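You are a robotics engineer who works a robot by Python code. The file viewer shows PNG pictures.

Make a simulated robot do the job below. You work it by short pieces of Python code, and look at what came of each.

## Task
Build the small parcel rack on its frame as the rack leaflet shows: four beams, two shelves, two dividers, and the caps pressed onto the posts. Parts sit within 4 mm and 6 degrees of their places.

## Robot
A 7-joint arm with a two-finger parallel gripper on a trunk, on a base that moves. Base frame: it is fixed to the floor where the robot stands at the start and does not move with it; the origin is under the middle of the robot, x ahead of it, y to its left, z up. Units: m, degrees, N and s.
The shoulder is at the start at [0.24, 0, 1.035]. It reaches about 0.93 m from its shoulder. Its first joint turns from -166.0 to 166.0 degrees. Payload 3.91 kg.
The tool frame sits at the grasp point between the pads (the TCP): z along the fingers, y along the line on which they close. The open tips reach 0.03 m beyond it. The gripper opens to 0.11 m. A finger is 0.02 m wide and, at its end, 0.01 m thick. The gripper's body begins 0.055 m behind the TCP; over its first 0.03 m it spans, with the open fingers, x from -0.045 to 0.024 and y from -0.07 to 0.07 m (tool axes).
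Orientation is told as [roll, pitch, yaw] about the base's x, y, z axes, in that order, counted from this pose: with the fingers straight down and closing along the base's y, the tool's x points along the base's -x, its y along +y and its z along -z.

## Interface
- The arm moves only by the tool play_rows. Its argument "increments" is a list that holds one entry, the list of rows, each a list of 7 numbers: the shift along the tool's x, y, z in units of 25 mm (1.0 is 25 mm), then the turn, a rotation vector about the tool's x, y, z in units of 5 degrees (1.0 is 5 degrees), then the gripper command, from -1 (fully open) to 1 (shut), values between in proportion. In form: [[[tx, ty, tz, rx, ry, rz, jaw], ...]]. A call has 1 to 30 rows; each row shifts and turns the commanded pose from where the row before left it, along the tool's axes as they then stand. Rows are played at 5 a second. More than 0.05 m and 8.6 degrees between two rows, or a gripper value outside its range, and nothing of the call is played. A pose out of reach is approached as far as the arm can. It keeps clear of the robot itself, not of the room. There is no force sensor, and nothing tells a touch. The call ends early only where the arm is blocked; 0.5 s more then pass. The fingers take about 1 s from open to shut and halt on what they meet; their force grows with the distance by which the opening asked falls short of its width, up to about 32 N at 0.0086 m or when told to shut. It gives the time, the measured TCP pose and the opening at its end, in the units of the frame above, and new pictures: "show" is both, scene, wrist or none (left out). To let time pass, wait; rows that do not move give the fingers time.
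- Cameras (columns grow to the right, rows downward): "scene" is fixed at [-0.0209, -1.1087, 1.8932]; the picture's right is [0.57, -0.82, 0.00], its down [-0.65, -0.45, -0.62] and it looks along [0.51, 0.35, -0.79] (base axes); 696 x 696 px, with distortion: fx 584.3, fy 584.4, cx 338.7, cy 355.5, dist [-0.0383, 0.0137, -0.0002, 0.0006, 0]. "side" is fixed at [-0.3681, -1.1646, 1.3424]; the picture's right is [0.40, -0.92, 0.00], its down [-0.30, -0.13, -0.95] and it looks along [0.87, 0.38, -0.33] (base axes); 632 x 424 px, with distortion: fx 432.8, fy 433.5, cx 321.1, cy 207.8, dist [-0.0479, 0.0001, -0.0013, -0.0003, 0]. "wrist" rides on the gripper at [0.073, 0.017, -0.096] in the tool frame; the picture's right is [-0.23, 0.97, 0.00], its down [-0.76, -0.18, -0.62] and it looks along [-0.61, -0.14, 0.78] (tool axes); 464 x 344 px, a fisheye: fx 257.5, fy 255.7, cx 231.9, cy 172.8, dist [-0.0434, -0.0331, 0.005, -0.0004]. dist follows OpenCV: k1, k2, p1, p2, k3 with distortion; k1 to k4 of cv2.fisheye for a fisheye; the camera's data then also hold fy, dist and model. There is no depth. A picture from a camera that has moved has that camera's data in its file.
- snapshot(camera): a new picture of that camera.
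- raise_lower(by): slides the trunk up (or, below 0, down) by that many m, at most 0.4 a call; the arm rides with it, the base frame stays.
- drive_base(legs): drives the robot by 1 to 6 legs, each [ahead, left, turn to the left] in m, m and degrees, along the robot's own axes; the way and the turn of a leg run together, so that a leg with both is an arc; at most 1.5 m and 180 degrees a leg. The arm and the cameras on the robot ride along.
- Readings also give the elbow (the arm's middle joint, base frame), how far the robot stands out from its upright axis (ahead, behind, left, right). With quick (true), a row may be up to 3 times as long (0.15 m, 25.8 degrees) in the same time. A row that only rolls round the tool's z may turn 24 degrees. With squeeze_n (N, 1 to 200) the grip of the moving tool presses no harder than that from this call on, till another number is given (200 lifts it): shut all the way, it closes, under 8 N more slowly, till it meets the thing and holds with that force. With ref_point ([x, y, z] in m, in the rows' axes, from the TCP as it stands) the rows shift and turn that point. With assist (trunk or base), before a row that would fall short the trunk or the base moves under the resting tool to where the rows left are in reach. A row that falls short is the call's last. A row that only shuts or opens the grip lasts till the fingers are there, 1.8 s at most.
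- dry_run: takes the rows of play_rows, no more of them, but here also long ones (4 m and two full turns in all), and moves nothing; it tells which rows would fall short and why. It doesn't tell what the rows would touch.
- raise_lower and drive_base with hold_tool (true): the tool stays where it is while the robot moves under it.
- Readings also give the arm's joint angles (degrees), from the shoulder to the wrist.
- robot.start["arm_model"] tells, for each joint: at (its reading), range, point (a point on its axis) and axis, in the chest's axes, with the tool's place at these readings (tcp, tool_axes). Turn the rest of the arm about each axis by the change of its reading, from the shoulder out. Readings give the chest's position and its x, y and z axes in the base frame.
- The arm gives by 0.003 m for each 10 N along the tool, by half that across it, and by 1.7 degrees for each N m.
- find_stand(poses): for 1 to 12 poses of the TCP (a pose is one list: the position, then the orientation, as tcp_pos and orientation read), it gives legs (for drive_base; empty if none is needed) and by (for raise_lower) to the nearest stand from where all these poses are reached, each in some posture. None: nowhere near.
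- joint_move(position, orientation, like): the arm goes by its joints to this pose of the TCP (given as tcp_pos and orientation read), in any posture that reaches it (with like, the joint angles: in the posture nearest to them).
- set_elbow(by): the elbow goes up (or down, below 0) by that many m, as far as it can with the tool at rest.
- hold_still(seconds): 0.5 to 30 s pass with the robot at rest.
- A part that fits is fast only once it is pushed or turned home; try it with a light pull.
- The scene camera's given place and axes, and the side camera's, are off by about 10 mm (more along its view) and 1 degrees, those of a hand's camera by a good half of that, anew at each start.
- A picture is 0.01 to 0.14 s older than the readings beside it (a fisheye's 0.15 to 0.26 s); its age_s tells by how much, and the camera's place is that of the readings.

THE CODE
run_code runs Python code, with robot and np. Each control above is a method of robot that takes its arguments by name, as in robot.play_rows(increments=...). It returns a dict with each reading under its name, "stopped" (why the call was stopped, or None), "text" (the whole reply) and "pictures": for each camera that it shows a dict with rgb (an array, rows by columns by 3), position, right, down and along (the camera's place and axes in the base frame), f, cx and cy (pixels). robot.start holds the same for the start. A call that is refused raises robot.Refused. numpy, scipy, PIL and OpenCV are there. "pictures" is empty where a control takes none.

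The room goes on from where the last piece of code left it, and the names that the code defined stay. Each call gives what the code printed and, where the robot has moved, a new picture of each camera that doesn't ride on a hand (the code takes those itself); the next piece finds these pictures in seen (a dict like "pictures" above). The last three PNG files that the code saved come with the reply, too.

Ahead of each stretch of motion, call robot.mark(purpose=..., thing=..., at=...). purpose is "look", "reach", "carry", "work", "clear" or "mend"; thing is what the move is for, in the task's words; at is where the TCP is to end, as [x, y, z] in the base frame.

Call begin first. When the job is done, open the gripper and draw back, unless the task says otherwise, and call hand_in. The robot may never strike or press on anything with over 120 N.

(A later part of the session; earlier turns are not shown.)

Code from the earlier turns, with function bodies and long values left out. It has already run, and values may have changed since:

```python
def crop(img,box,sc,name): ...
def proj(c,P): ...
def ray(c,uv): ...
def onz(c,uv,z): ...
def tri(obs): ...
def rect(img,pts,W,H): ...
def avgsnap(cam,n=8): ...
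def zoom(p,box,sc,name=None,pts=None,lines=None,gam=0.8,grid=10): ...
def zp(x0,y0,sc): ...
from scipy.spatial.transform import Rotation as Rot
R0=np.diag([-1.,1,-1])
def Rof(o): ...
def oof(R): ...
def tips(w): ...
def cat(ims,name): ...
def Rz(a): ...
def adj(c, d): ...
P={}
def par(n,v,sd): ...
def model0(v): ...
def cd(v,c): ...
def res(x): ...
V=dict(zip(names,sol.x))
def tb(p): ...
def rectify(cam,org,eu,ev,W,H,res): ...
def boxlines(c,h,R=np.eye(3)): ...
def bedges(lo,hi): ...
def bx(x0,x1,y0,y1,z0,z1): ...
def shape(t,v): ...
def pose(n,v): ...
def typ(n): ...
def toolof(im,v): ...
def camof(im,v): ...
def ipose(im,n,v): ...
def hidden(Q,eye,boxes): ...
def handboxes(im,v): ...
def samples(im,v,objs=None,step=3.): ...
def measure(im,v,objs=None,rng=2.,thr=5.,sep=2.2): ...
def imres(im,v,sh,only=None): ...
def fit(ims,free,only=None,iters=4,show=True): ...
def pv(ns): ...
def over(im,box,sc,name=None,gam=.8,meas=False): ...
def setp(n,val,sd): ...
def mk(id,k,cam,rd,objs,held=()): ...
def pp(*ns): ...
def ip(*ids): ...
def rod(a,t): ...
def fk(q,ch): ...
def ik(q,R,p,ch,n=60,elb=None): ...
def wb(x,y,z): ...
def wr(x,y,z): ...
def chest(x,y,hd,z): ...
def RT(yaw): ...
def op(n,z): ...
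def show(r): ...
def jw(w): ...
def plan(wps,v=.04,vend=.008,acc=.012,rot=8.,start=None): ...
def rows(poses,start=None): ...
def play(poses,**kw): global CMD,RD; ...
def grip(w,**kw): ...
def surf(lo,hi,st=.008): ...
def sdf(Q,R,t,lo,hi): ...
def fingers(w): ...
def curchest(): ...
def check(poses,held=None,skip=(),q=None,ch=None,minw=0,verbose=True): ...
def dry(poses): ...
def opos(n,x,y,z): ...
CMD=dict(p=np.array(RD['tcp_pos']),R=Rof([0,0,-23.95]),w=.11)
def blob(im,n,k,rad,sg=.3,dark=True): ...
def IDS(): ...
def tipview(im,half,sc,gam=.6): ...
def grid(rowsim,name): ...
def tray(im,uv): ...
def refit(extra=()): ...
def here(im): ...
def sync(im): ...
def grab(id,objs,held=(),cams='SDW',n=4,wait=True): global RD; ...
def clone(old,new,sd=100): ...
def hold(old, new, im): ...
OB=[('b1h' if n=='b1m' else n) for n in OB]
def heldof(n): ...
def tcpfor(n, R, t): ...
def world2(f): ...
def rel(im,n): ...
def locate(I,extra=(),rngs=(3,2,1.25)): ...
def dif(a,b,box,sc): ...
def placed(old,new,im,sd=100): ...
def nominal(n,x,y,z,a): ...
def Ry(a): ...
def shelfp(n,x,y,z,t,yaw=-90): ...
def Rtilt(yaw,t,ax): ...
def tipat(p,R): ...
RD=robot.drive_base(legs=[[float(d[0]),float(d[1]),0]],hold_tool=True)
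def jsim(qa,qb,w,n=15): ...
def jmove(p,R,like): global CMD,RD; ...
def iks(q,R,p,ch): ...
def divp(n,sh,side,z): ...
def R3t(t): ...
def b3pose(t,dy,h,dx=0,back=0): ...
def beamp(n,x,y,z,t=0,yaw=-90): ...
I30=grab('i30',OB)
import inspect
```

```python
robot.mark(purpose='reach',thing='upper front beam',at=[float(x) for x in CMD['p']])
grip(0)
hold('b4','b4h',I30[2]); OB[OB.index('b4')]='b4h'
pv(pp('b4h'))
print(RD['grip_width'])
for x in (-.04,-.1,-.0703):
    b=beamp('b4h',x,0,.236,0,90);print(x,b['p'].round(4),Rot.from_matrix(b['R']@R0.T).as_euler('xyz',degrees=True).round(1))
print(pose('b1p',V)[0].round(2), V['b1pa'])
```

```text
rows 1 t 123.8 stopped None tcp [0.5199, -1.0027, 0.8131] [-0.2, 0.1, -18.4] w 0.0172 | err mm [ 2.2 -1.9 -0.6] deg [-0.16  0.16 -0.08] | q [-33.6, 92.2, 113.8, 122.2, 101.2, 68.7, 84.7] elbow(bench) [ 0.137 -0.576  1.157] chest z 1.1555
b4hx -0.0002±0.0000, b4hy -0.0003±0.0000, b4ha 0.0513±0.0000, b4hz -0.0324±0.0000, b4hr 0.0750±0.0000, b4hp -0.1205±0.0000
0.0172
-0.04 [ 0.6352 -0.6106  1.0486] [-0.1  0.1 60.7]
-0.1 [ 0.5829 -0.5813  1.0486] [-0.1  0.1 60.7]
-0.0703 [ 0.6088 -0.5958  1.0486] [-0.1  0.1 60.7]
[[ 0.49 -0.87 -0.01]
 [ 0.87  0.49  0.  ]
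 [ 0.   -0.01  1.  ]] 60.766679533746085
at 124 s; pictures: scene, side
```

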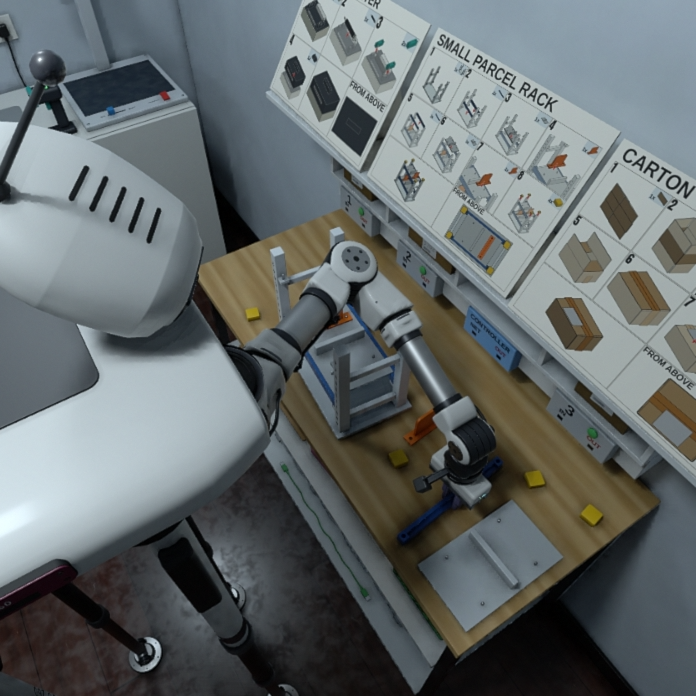

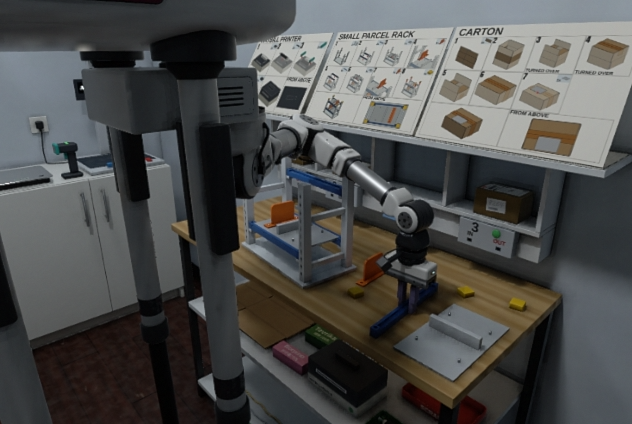

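```python
setp('b4hx',V['b4hx'],.0004);setp('b4hy',0,0);setp('b4hr',0,0);setp('b4ha',0,0)
sync(I30[2])
p0=CMD['p'].copy();R0_=CMD['R'].copy()
tgt=beamp('b4h',-.103,0,.236,0,90)
Rm=RT(20)
wpsA=[dict(p=p0+[0,0,.05],R=R0_,w=0,r=.03),
      dict(p=wr(-.04,-.36,.19),R=RT(5),w=0,r=.08),
      dict(p=wr(-.16,-.18,.268),R=RT(50),w=0,r=.08),
      dict(p=tgt['p']+Rz(V['ra'])@[-.035,-.0,0],R=tgt['R'],w=0,r=.025),
      tgt]
psA=plan(wpsA);check(psA,held=heldof('b4h'),minw=.017);dry(psA)
tg2=beamp('b4h',-.04,0,.236,0,90)
wpsB=[dict(p=p0+[0,0,.08],R=R0_,w=0,r=.04),
      dict(p=wr(.0,-.35,.345),R=RT(15),w=0,r=.08),
      dict(p=tg2['p']+[0,0,.075],R=tg2['R'],w=0,r=.04),
      tg2]
psB=plan(wpsB);check(psB,held=heldof('b4h'),minw=.017);dry(psB)
```

```text
sync [ 0.3  0.2 -1.1] [-0.03  0.14 -0.05]
rows 18 ik err 0.0530 q end [-116.  111.   82.  131.   69.   82.   80.] min [-124.   94.   73.  123.   53.   66.   55.] max [-34. 124. 112. 147.  99.  82.  85.] elbow [-0.3  -0.43  1.29]
  clear mm: held-r -2@9, held-bench 16@0, fingers-bench 19@0, body-r 39@10
dry: would fall short: row 7, 8, 9, 10 (row 7: joint 4 at its end (1 is at the shoulder); short by 0.021 m and 4.0 degrees; another posture of the arm reaches the last pose; with assist the robot looks for a place from which the rows are in reach)
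rows 20 ik err 0.0000 q end [-101.   96.   77.  124.   78.   97.   72.] min [-101.   94.   65.  121.   59.   70.   61.] max [-34. 111. 112. 133.  99. 102.  85.] elbow [-0.22 -0.39  1.2 ]
  clear mm: held-r 9@17, held-bench 17@0, fingers-bench 19@0
dry: every row is in reach
at 124 s; pictures: scene, side
```

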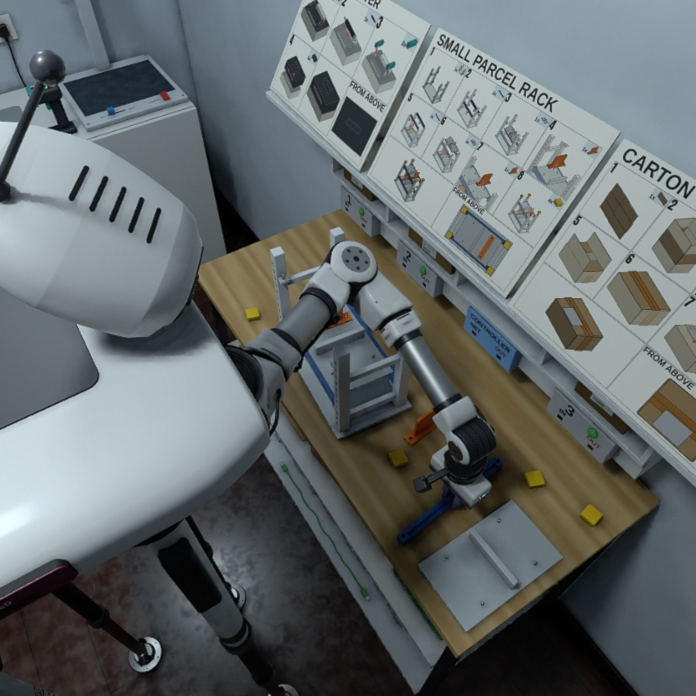

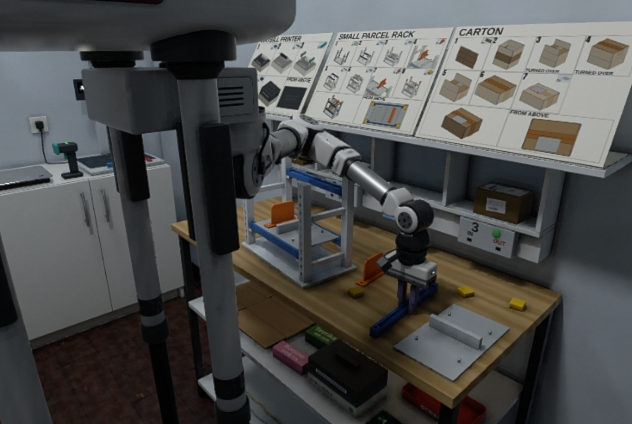

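```python
tg2=beamp('b4h',-.038,0,.236,0,90)
wpsB=[dict(p=p0+[0,0,.08],R=R0_,w=0,r=.04),
      dict(p=wr(.0,-.35,.345),R=RT(15),w=0,r=.08),
      dict(p=wr(-.03,-.09,.35),R=tg2['R'],w=0,r=.04),
      dict(p=tg2['p']+[0,0,.07],R=tg2['R'],w=0,r=.035),
      tg2]
psB=plan(wpsB);check(psB,held=heldof('b4h'),minw=.017);dry(psB)
robot.mark(purpose='carry',thing='upper front beam',at=[float(x) for x in beamp('b4h',-.0703,0,.213,0,90)['p']])
play(psB)
I31=grab('i31',OB,held=('b4h',))
locate(I31,['b4hx','b4hz','b4hp'])
rel(I31[0],'b4h')
over(I31[2],(0,0,464,344),2,'w.png');over(I31[0],(230,190,450,450),4,'s.png');over(I31[1],(230,130,400,300),5,'d.png')
```

```text
rows 20 ik err 0.0000 q end [-101.   96.   77.  124.   78.   97.   72.] min [-101.   94.   65.  121.   59.   70.   57.] max [-34. 111. 112. 133.  99. 101.  85.] elbow [-0.22 -0.39  1.2 ]
  clear mm: held-r 11@17, held-bench 17@0, fingers-bench 19@0
dry: every row is in reach
rows 20 t 128.2 stopped None tcp [0.6369, -0.6115, 1.0487] [0.0, 0.0, 61.0] w 0.0172 | err mm [-0.3  0.2  0.1] deg [ 0.11 -0.06  0.24] | q [-101.6, 98.3, 78.0, 123.8, 76.4, 95.2, 72.0] elbow(bench) [-0.221 -0.394  1.212] chest z 1.1549
mount [ 0.0717  0.0178 -0.0985] [-2.279e-01  9.737e-01 -1.000e-04] [-0.607 -0.142  0.782]
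n 1975 rms 0.37
i31_0 -0.0006±0.0003, i31_1 -0.0005±0.0002, i31_2 0.0007±0.0002, i31_3 0.0597±0.0582, i31_4 0.0576±0.0666, i31_5 0.0192±0.0587, b4hx -0.0001±0.0003, b4hz -0.0320±0.0003, b4hp 0.0455±0.2757
true-cmd [-1.2 -0.4  1.1] [ 0.17 -0.    0.26]
b4h in rack frame mm [-38.9  -0.8 237.5] rpy [8.000e-02 2.000e-02 9.026e+01]
at 129 s; pictures: scene, side, w.png, s.png, d.png
```

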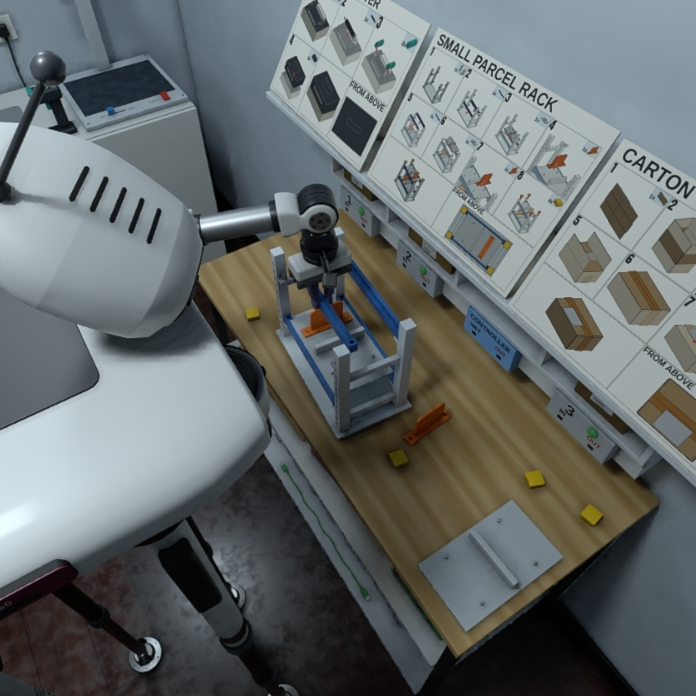

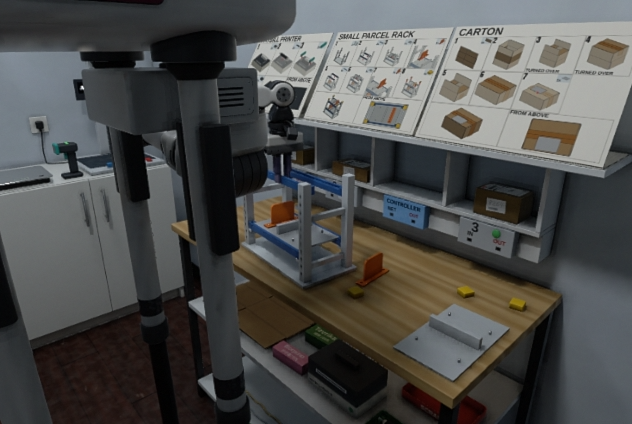

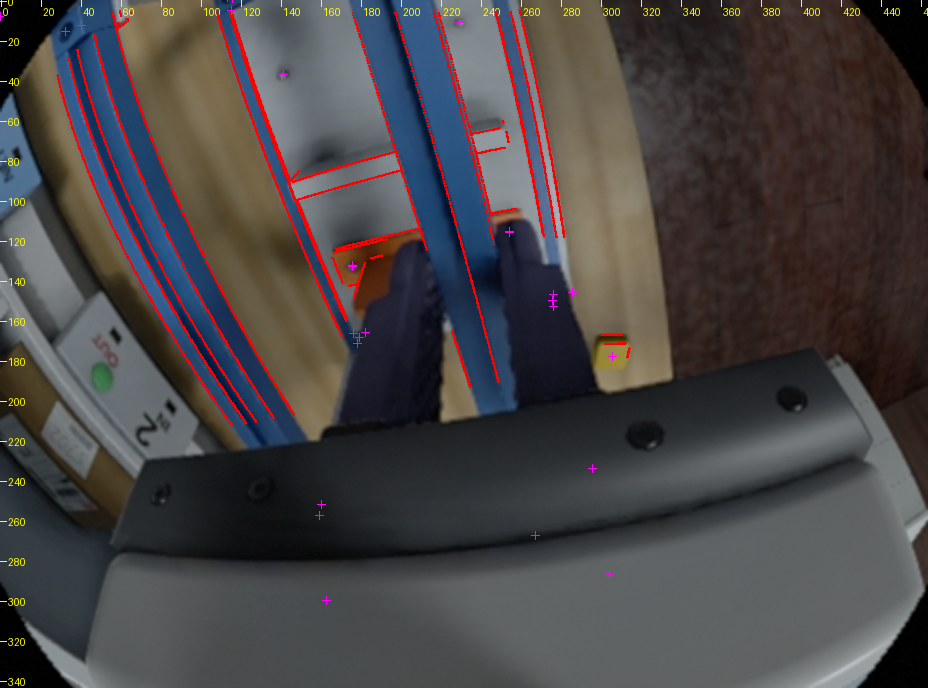

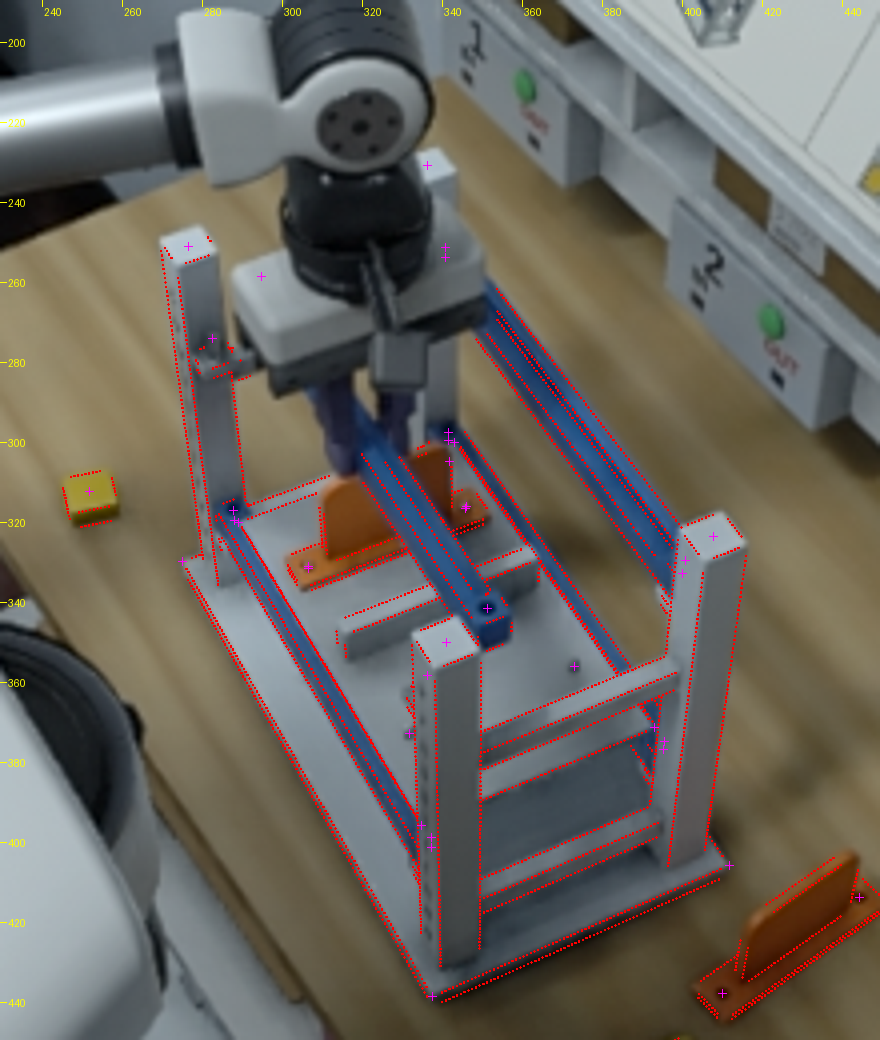

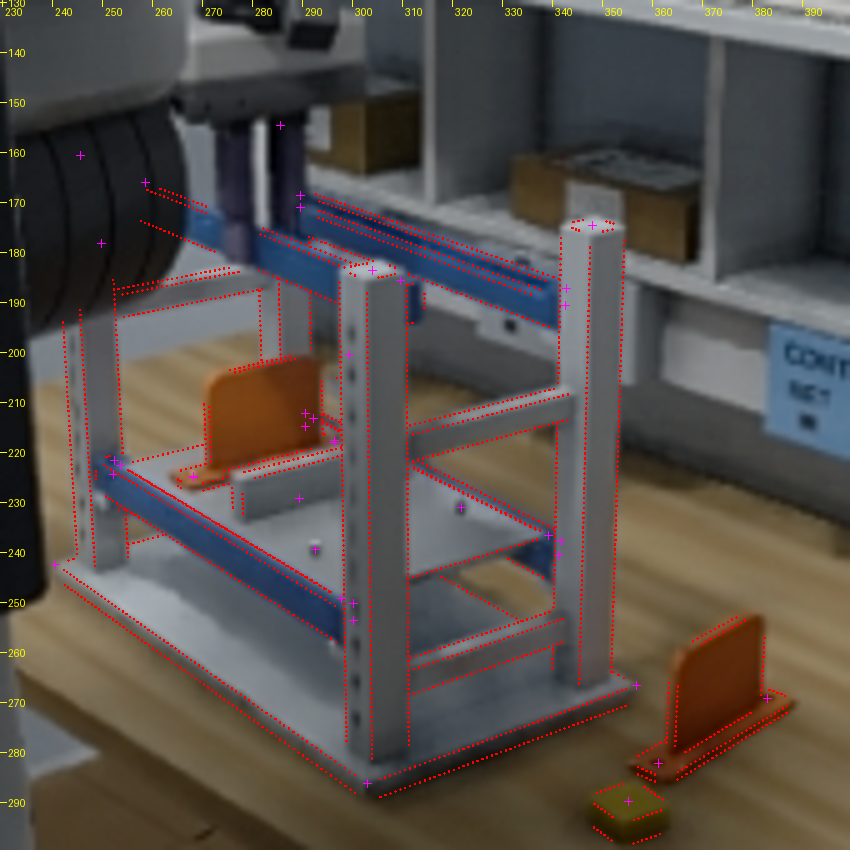

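```python
sync(I31[0])
t1=beamp('b4h',-.0703,0,.232,0,90)
ps=plan([dict(beamp('b4h',-.046,0,.2355,0,90),r=.005),t1],v=.012,vend=.004,acc=.004)
print(len(ps));play(ps)
I32=grab('i32',OB,held=('b4h',))
locate(I32,['b4hx','b4hz','b4hp'])
rel(I32[0],'b4h')
over(I32[0],(250,220,420,400),5,'s.png')
```

```text
sync [-1.2 -0.4  1.1] [ 0.17 -0.    0.26]
5
rows 5 t 130.0 stopped None tcp [0.6096, -0.5964, 1.0446] [-0.1, -0.1, 60.4] w 0.0172 | err mm [ 0.6 -0.3  0.3] deg [-0.   -0.11 -0.36] | q [-107.0, 97.3, 77.4, 127.9, 76.5, 95.3, 73.7] elbow(bench) [-0.256 -0.398  1.207] chest z 1.1549
mount [ 0.0714  0.018  -0.097 ] [-0.2284  0.9736  0.0011] [-0.6045 -0.1428  0.7837]
n 1931 rms 0.37
i32_0 -0.0003±0.0003, i32_1 -0.0001±0.0003, i32_2 -0.0007±0.0002, i32_3 -0.0581±0.0758, i32_4 0.1366±0.0672, i32_5 0.0978±0.0642, b4hx -0.0002±0.0004, b4hz -0.0322±0.0005, b4hp 0.1211±0.4784
true-cmd [ 0.7 -0.7 -0.5] [-0.01  0.11 -0.26]
b4h in rack frame mm [-69.4  -0.4 231.3] rpy [ 0.09  0.14 89.74]
at 131 s; pictures: scene, side, s.png
```

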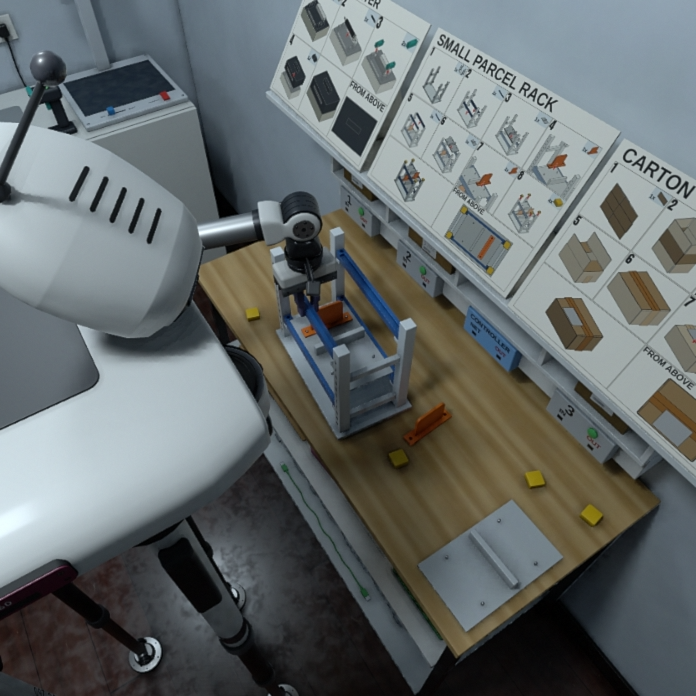

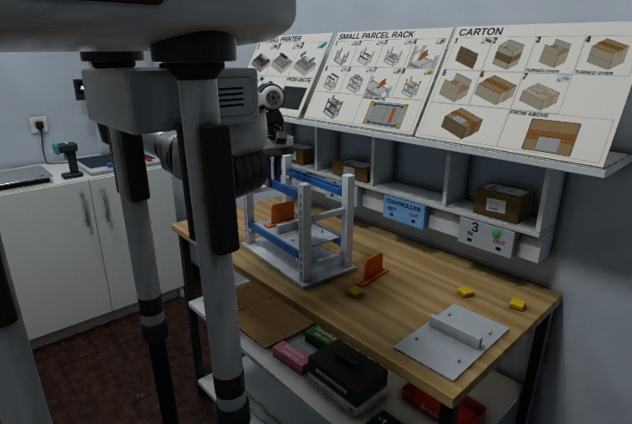

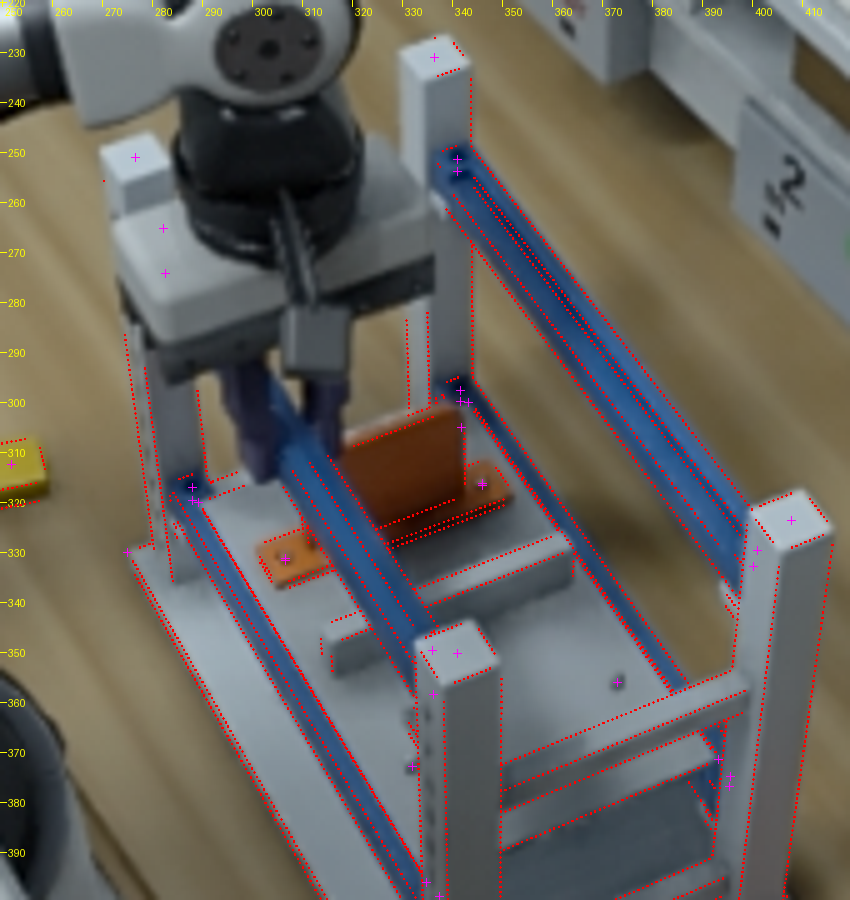

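```python
sync(I32[0])
ps=plan([dict(beamp('b4h',-.0703,0,.227,0,90),r=.002),beamp('b4h',-.0703,0,.210,0,90)],v=.007,vend=.003,acc=.003)
print(len(ps));play(ps)
I33=grab('i33',OB,held=('b4h',))
locate(I33,['b4hx','b4hz','b4hp'])
rel(I33[0],'b4h');rel(I33[0],'b3p')
over(I33[0],(250,220,420,400),5,'s.png');over(I33[1],(230,130,400,300),5,'d.png');over(I33[2],(0,0,464,344),2,'w.png')
```

```text
sync [ 0.7 -0.7 -0.5] [-0.01  0.11 -0.26]
4
rows 4 t 131.6 stopped None tcp [0.6084, -0.5952, 1.0252] [-0.1, 0.2, 60.9] w 0.0172 | err mm [-0.6  0.9  2.7] deg [-0.33  0.07  0.14] | q [-107.2, 95.9, 79.9, 128.5, 78.9, 94.0, 73.5] elbow(bench) [-0.258 -0.399  1.198] chest z 1.1546
mount [ 0.0711  0.0156 -0.098 ] [-0.2302  0.9732 -0.0022] [-0.6068 -0.1417  0.7821]
n 1817 rms 0.38
i33_0 0.0008±0.0003, i33_1 -0.0002±0.0003, i33_2 0.0000±0.0002, i33_3 0.0363±0.0811, i33_4 0.0565±0.0757, i33_5 0.0362±0.0673, b4hx -0.0002±0.0004, b4hz -0.0322±0.0004, b4hp -0.1391±0.4636
true-cmd [0.2 0.6 2.8] [-0.34  0.04  0.18]
b4h in rack frame mm [-70.3   0.5 212.8] rpy [-1.300e-01  6.000e-02  9.018e+01]
b3p in rack frame mm [ 70.2  -0.4 213.3] rpy [ 8.000e-02 -2.300e-01 -8.972e+01]
at 132 s; pictures: scene, side, s.png, d.png, w.png
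```

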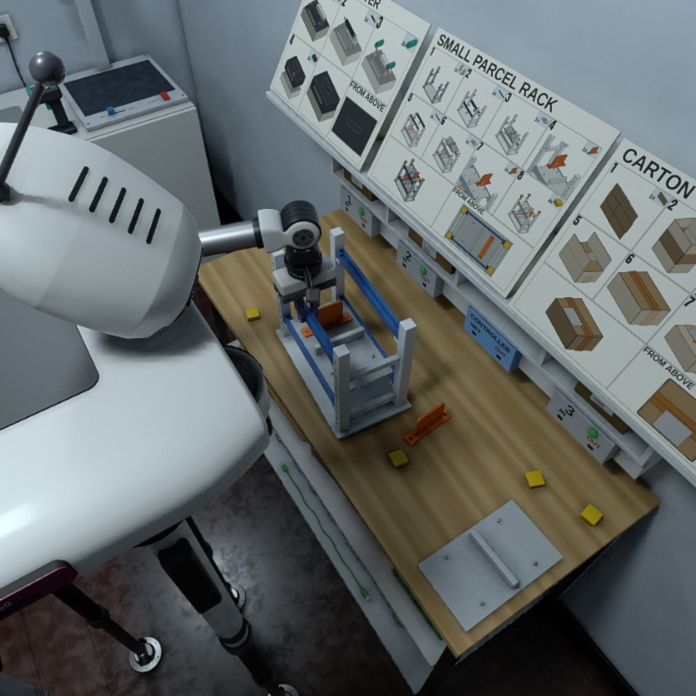

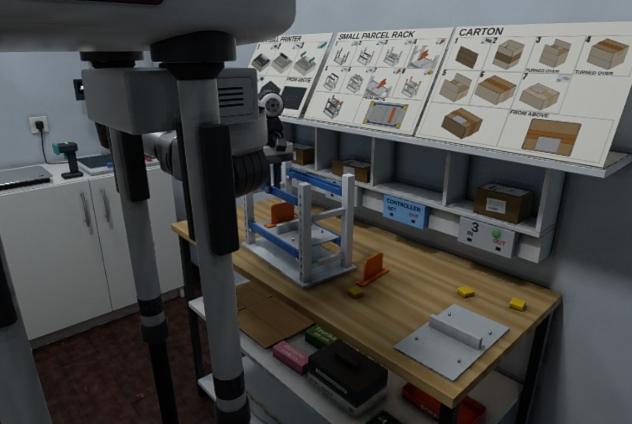

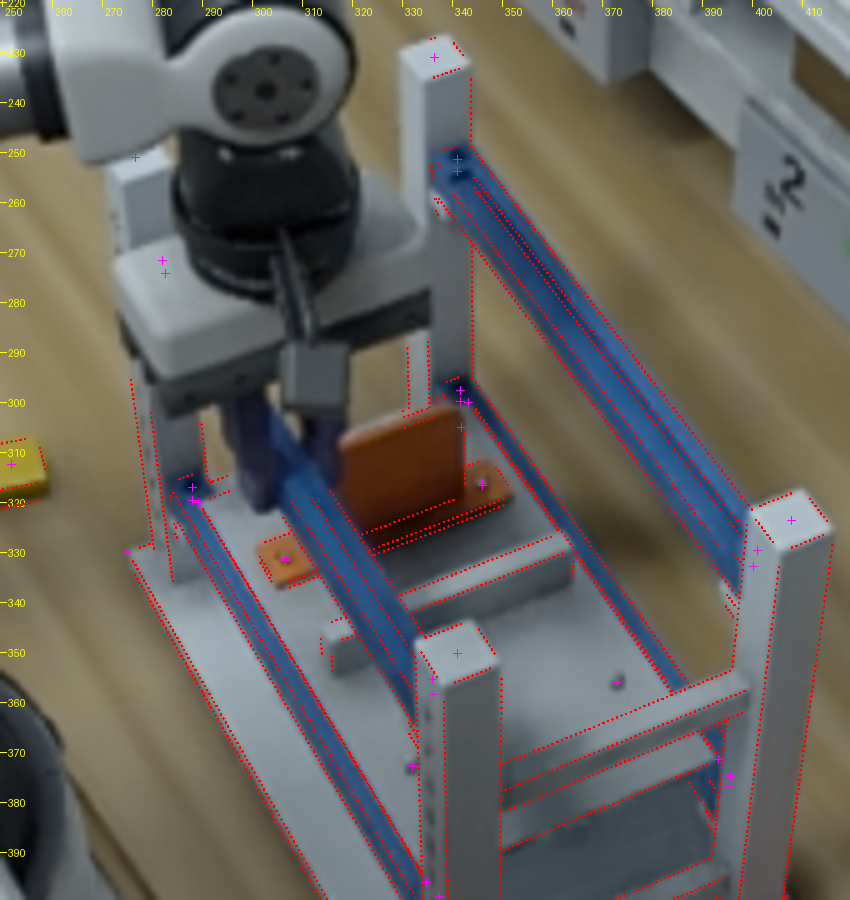

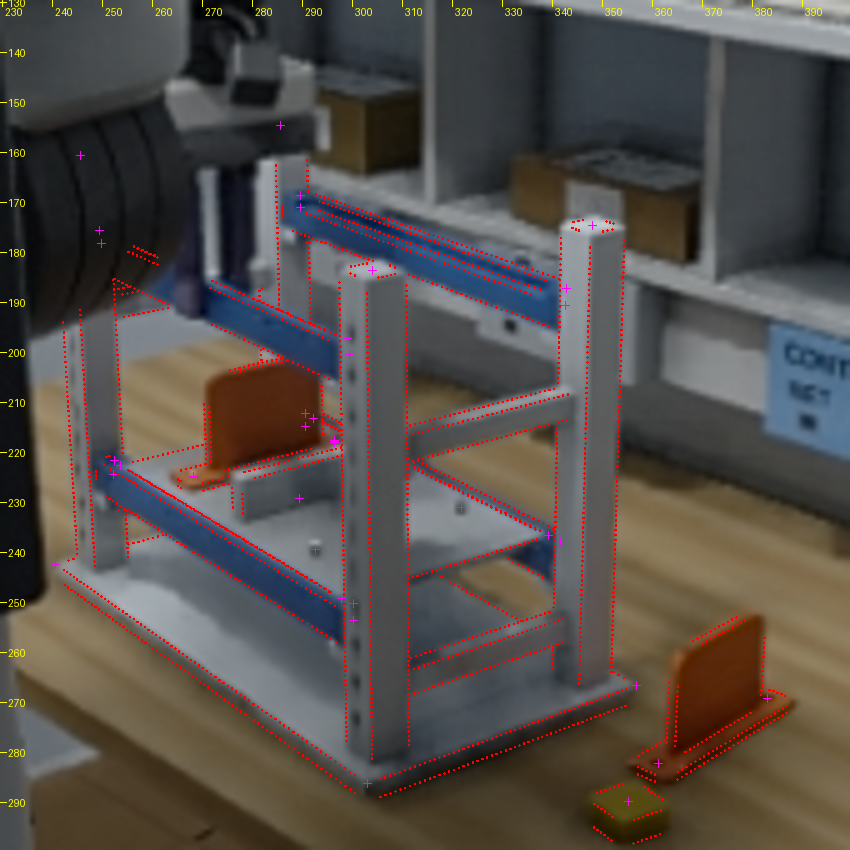

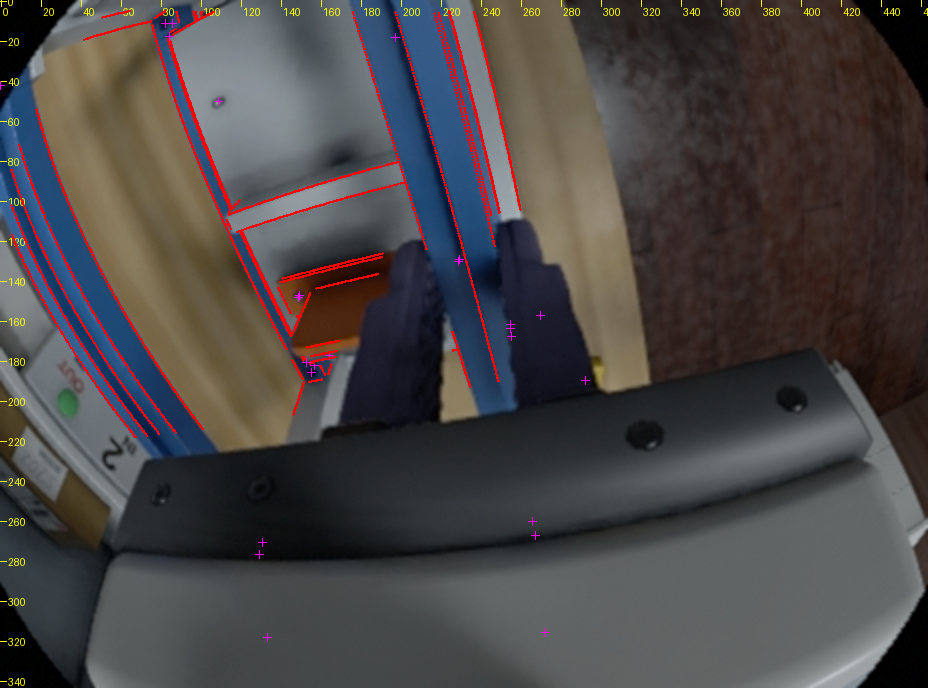

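```python
placed('b4h','b4p',I33[0])
pc=CMD['p']+[0,0,.003];Rc=CMD['R']
for off in (-.008,0,.008):
    gp=opos('sR',0,off,.0385);gR=RT(V['sRa']+90)
    Rs,ts=pose('sR',V)
    for a,x in zip('xyzrpa',list((gR@R0).T@(ts-gp))+[0,0,-90]): setp('sRh'+a,x,0)
    pl=shelfp('sRh',0,0,.229,0,90)
    print(off,gp.round(4),pl['p'].round(4),tb(pl['p']).round(3))
wps=[dict(p=pc+[0,0,.085],R=Rc,w=.038,r=.04),
     dict(p=wr(-.03,-.26,.335),R=RT(64),w=.038,r=.1),
     dict(p=opos('sR',0,0,.14),R=gR,w=.038,r=.06),
     dict(p=opos('sR',0,0,.0385),R=gR,w=.038)]
ps=plan(wps,start=dict(p=pc,R=Rc,w=.038));check(ps,skip=('b4p',));
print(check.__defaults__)
```

```text
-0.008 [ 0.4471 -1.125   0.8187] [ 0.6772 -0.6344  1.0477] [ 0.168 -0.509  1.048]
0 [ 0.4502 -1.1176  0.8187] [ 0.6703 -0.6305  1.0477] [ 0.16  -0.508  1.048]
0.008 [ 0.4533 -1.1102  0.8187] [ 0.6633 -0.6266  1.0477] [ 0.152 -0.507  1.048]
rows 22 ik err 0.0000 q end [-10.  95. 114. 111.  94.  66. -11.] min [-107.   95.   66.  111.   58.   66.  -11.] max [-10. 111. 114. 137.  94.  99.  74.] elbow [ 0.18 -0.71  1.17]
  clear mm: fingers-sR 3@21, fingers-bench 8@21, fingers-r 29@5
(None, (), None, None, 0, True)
at 132 s; pictures: none, as the robot has not moved
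```

```python
gp=opos('sR',0,-.008,.0385)
wps=[dict(p=pc+[0,0,.09],R=Rc,w=.038,r=.04),
     dict(p=wr(-.03,-.26,.34),R=RT(64),w=.038,r=.1),
     dict(p=gp+[0,0,.10],R=gR,w=.038,r=.05),
     dict(p=gp,R=gR,w=.038)]
ps=plan(wps,start=dict(p=pc,R=Rc,w=.038),vend=.006);check(ps,skip=('b4p',))
rel_=[dict(p=pc,R=Rc,w=.038)]*2
dry(rel_+ps)
robot.mark(purpose='clear',thing='upper front beam',at=[float(x) for x in pc+[0,0,.09]])
play(rel_[:1]); 
robot.mark(purpose='reach',thing='upper shelf',at=[float(x) for x in gp])
play(ps)
I34=grab('i34',OB)
for n in pp('sR'): P[n][1]=100 if False else P[n][1]
locate(I34,['sRx','sRy','sRa'])
over(I34[2],(0,0,464,344),2,'w.png');over(I34[0],(250,220,620,660),2,'s.png')
```

```text
rows 22 ik err 0.0000 q end [ -9.  95. 114. 110.  93.  66. -11.] min [-107.   95.   65.  110.   58.   66.  -11.] max [ -9. 111. 114. 137.  93.  99.  74.] elbow [ 0.18 -0.72  1.17]
  clear mm: fingers-sR 3@21, fingers-bench 8@21, fingers-r 34@5
dry: every row is in reach
rows 1 t 132.9 stopped None tcp [0.6074, -0.5941, 1.0257] [-0.3, -0.2, 60.8] w 0.0384 | err mm [-1.6  2.   0.2] deg [-0.08 -0.3   0.04] | q [-107.6, 96.0, 79.8, 129.0, 79.2, 93.8, 73.4] elbow(bench) [-0.256 -0.399  1.196] chest z 1.1552
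rows 22 t 137.8 stopped None tcp [0.4487, -1.1239, 0.8205] [-0.4, 0.0, 66.9] w 0.0384 | err mm [1.6 1.1 1.8] deg [-0.16 -0.37 -0.2 ] | q [-10.4, 92.7, 111.7, 110.5, 95.7, 68.8, -11.2] elbow(bench) [ 0.179 -0.715  1.159] chest z 1.1556
mount [ 0.0727  0.0186 -0.0968] [-0.2271  0.9739 -0.0013] [-0.6072 -0.1407  0.782 ]
n 1438 rms 0.42
i34_0 -0.0015±0.0002, i34_1 0.0004±0.0001, i34_2 -0.0005±0.0001, i34_3 -0.0141±0.0923, i34_4 0.0304±0.0614, i34_5 0.0338±0.0656, sRx 0.4503±0.0002, sRy -1.1177±0.0001, sRa -22.8914±0.0795
true-cmd [0.3 1.  1.3] [-0.21 -0.43 -0.17]
at 138 s; pictures: scene, side, w.png, s.png
```

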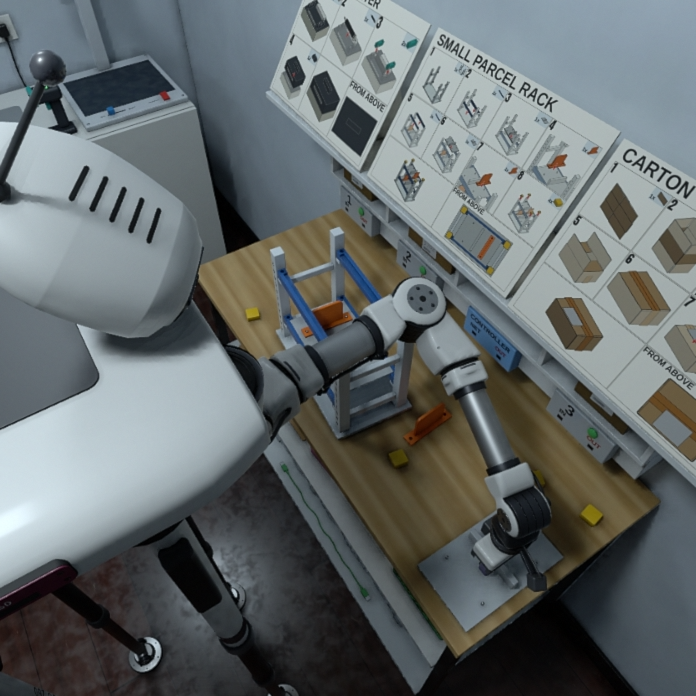

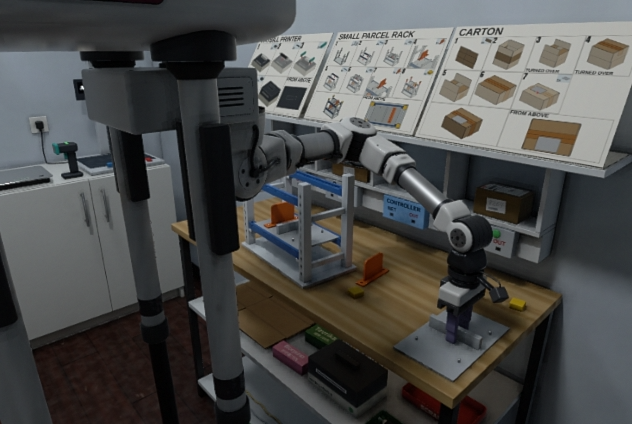

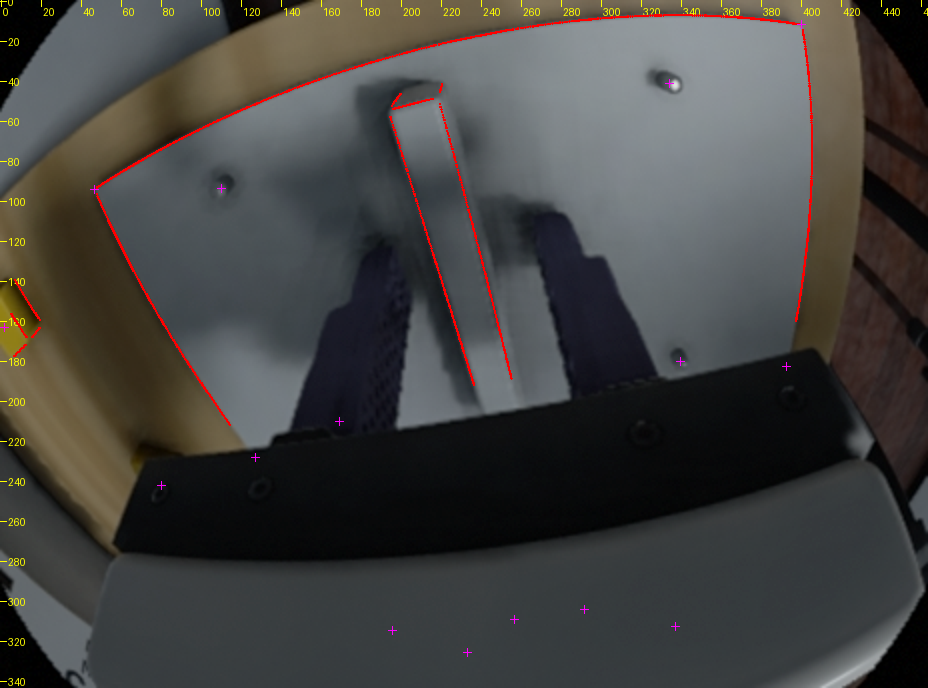

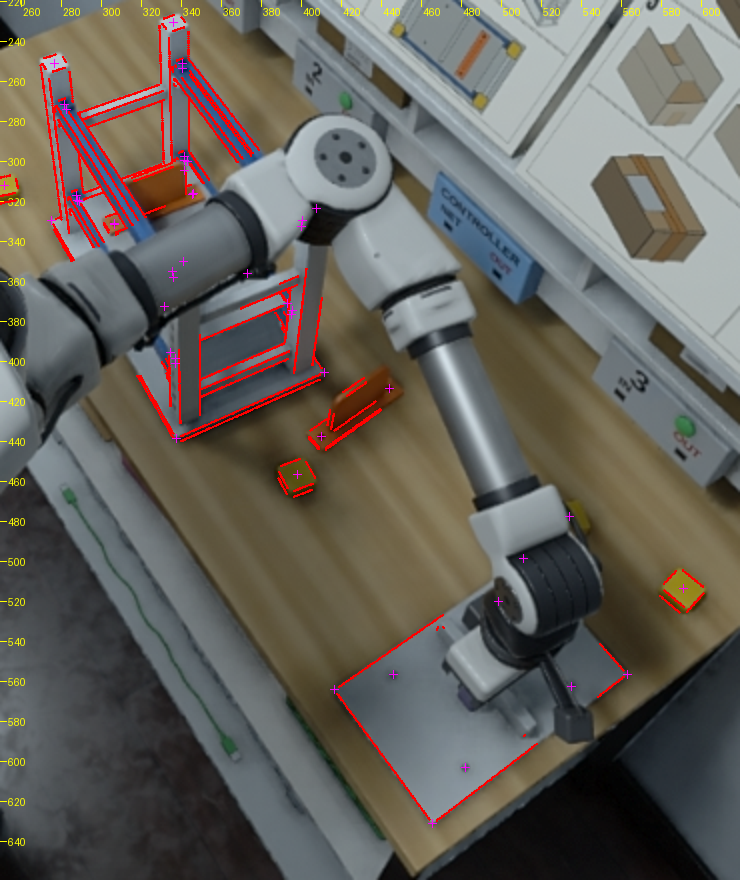

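```python
grip(0)
hold('sR','sRh',I34[2]); OB[OB.index('sR')]='sRh'
pv(pp('sRh'))
sync(I34[2])
p0=CMD['p'].copy();Rg=CMD['R'].copy()
tg=shelfp('sRh',0,0,.240,0,90)
wps=[dict(p=p0+[0,0,.08],R=Rg,w=0,r=.04),
     dict(p=wr(-.01,-.33,.36),R=RT(115),w=0,r=.08),
     dict(p=wr(0.005,-.08,.355),R=tg['R'],w=0,r=.04),
     dict(p=tg['p']+[0,0,.07],R=tg['R'],w=0,r=.03),
     tg]
ps=plan(wps,vend=.005);check(ps,held=heldof('sRh'),minw=.012);dry(ps)
```

```text
rows 1 t 139.0 stopped None tcp [0.449, -1.1243, 0.8205] [-0.3, -0.1, 67.0] w 0.0114 | err mm [1.9 0.7 1.8] deg [-0.02 -0.32 -0.1 ] | q [-10.4, 92.7, 111.7, 110.4, 95.6, 68.8, -11.0] elbow(bench) [ 0.179 -0.715  1.159] chest z 1.1556
sRhx 0.0069±0.0000, sRhy 0.0001±0.0000, sRha -89.8252±0.0000, sRhz -0.0398±0.0000, sRhr 0.0263±0.0000, sRhp 0.4775±0.0000
sync [0.3 1.  1.3] [-0.21 -0.43 -0.17]
rows 22 ik err 0.0000 q end [-94.  97.  77. 117.  78.  98. -19.] min [-94.  94.  64. 112.  58.  70. -37.] max [-11. 111. 110. 132.  94. 102. -11.] elbow [-0.17 -0.39  1.21]
  clear mm: held-b3p 6@21, held-b4p 7@21, held-r 16@21, held-bench 17@0, fingers-bench 26@0
dry: every row is in reach
at 139 s; pictures: scene, side
```

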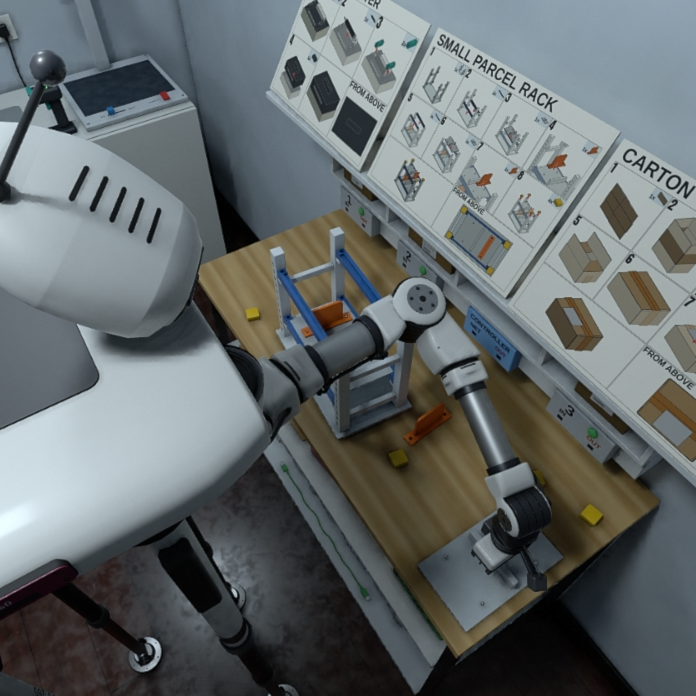

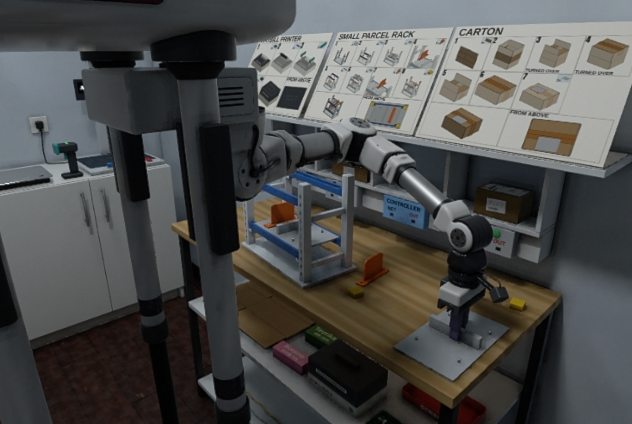

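```python
robot.mark(purpose='carry',thing='upper shelf',at=[float(x) for x in shelfp('sRh',0,0,.229,0,90)['p']])
play(ps)
I35=grab('i35',OB,held=('sRh',))
locate(I35,pp('sRh'))
rel(I35[0],'sRh');rel(I35[0],'b3p');rel(I35[0],'b4p')
over(I35[0],(250,220,420,400),5,'s.png');over(I35[1],(230,130,400,300),5,'d.png');over(I35[2],(0,0,464,344),2,'w.png')
```

```text
rows 22 t 143.9 stopped None tcp [0.6749, -0.6336, 1.0591] [-0.2, 0.0, 150.9] w 0.0114 | err mm [-1.3  0.5 -0.9] deg [-0.23  0.16  0.32] | q [-94.2, 99.8, 79.0, 117.3, 76.4, 95.3, -18.9] elbow(bench) [-0.173 -0.392  1.226] chest z 1.1556
mount [ 0.072   0.0173 -0.0967] [-0.2275  0.9737 -0.0011] [-0.6063 -0.1407  0.7828]
n 1354 rms 0.48
i35_0 -0.0006±0.0001, i35_1 -0.0007±0.0002, i35_2 0.0006±0.0002, i35_3 0.0466±0.0727, i35_4 -0.0340±0.0582, i35_5 -0.0732±0.0342, sRhx 0.0064±0.0001, sRhy 0.0001±0.0001, sRha -89.8888±0.0748, sRhz -0.0398±0.0002, sRhr -0.2684±0.1993, sRhp 0.1148±0.0890
true-cmd [-1.9 -0.4 -0. ] [-0.13  0.21  0.15]
sRh in rack frame mm [ -1.   -1.4 239.9] rpy [-0.18 -0.14 90.08]
b3p in rack frame mm [ 70.2  -0.4 213.3] rpy [ 8.000e-02 -2.300e-01 -8.972e+01]
b4p in rack frame mm [-70.3   0.5 212.8] rpy [-1.300e-01  6.000e-02  9.018e+01]
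at 144 s; pictures: scene, side, s.png, d.png, w.png
```

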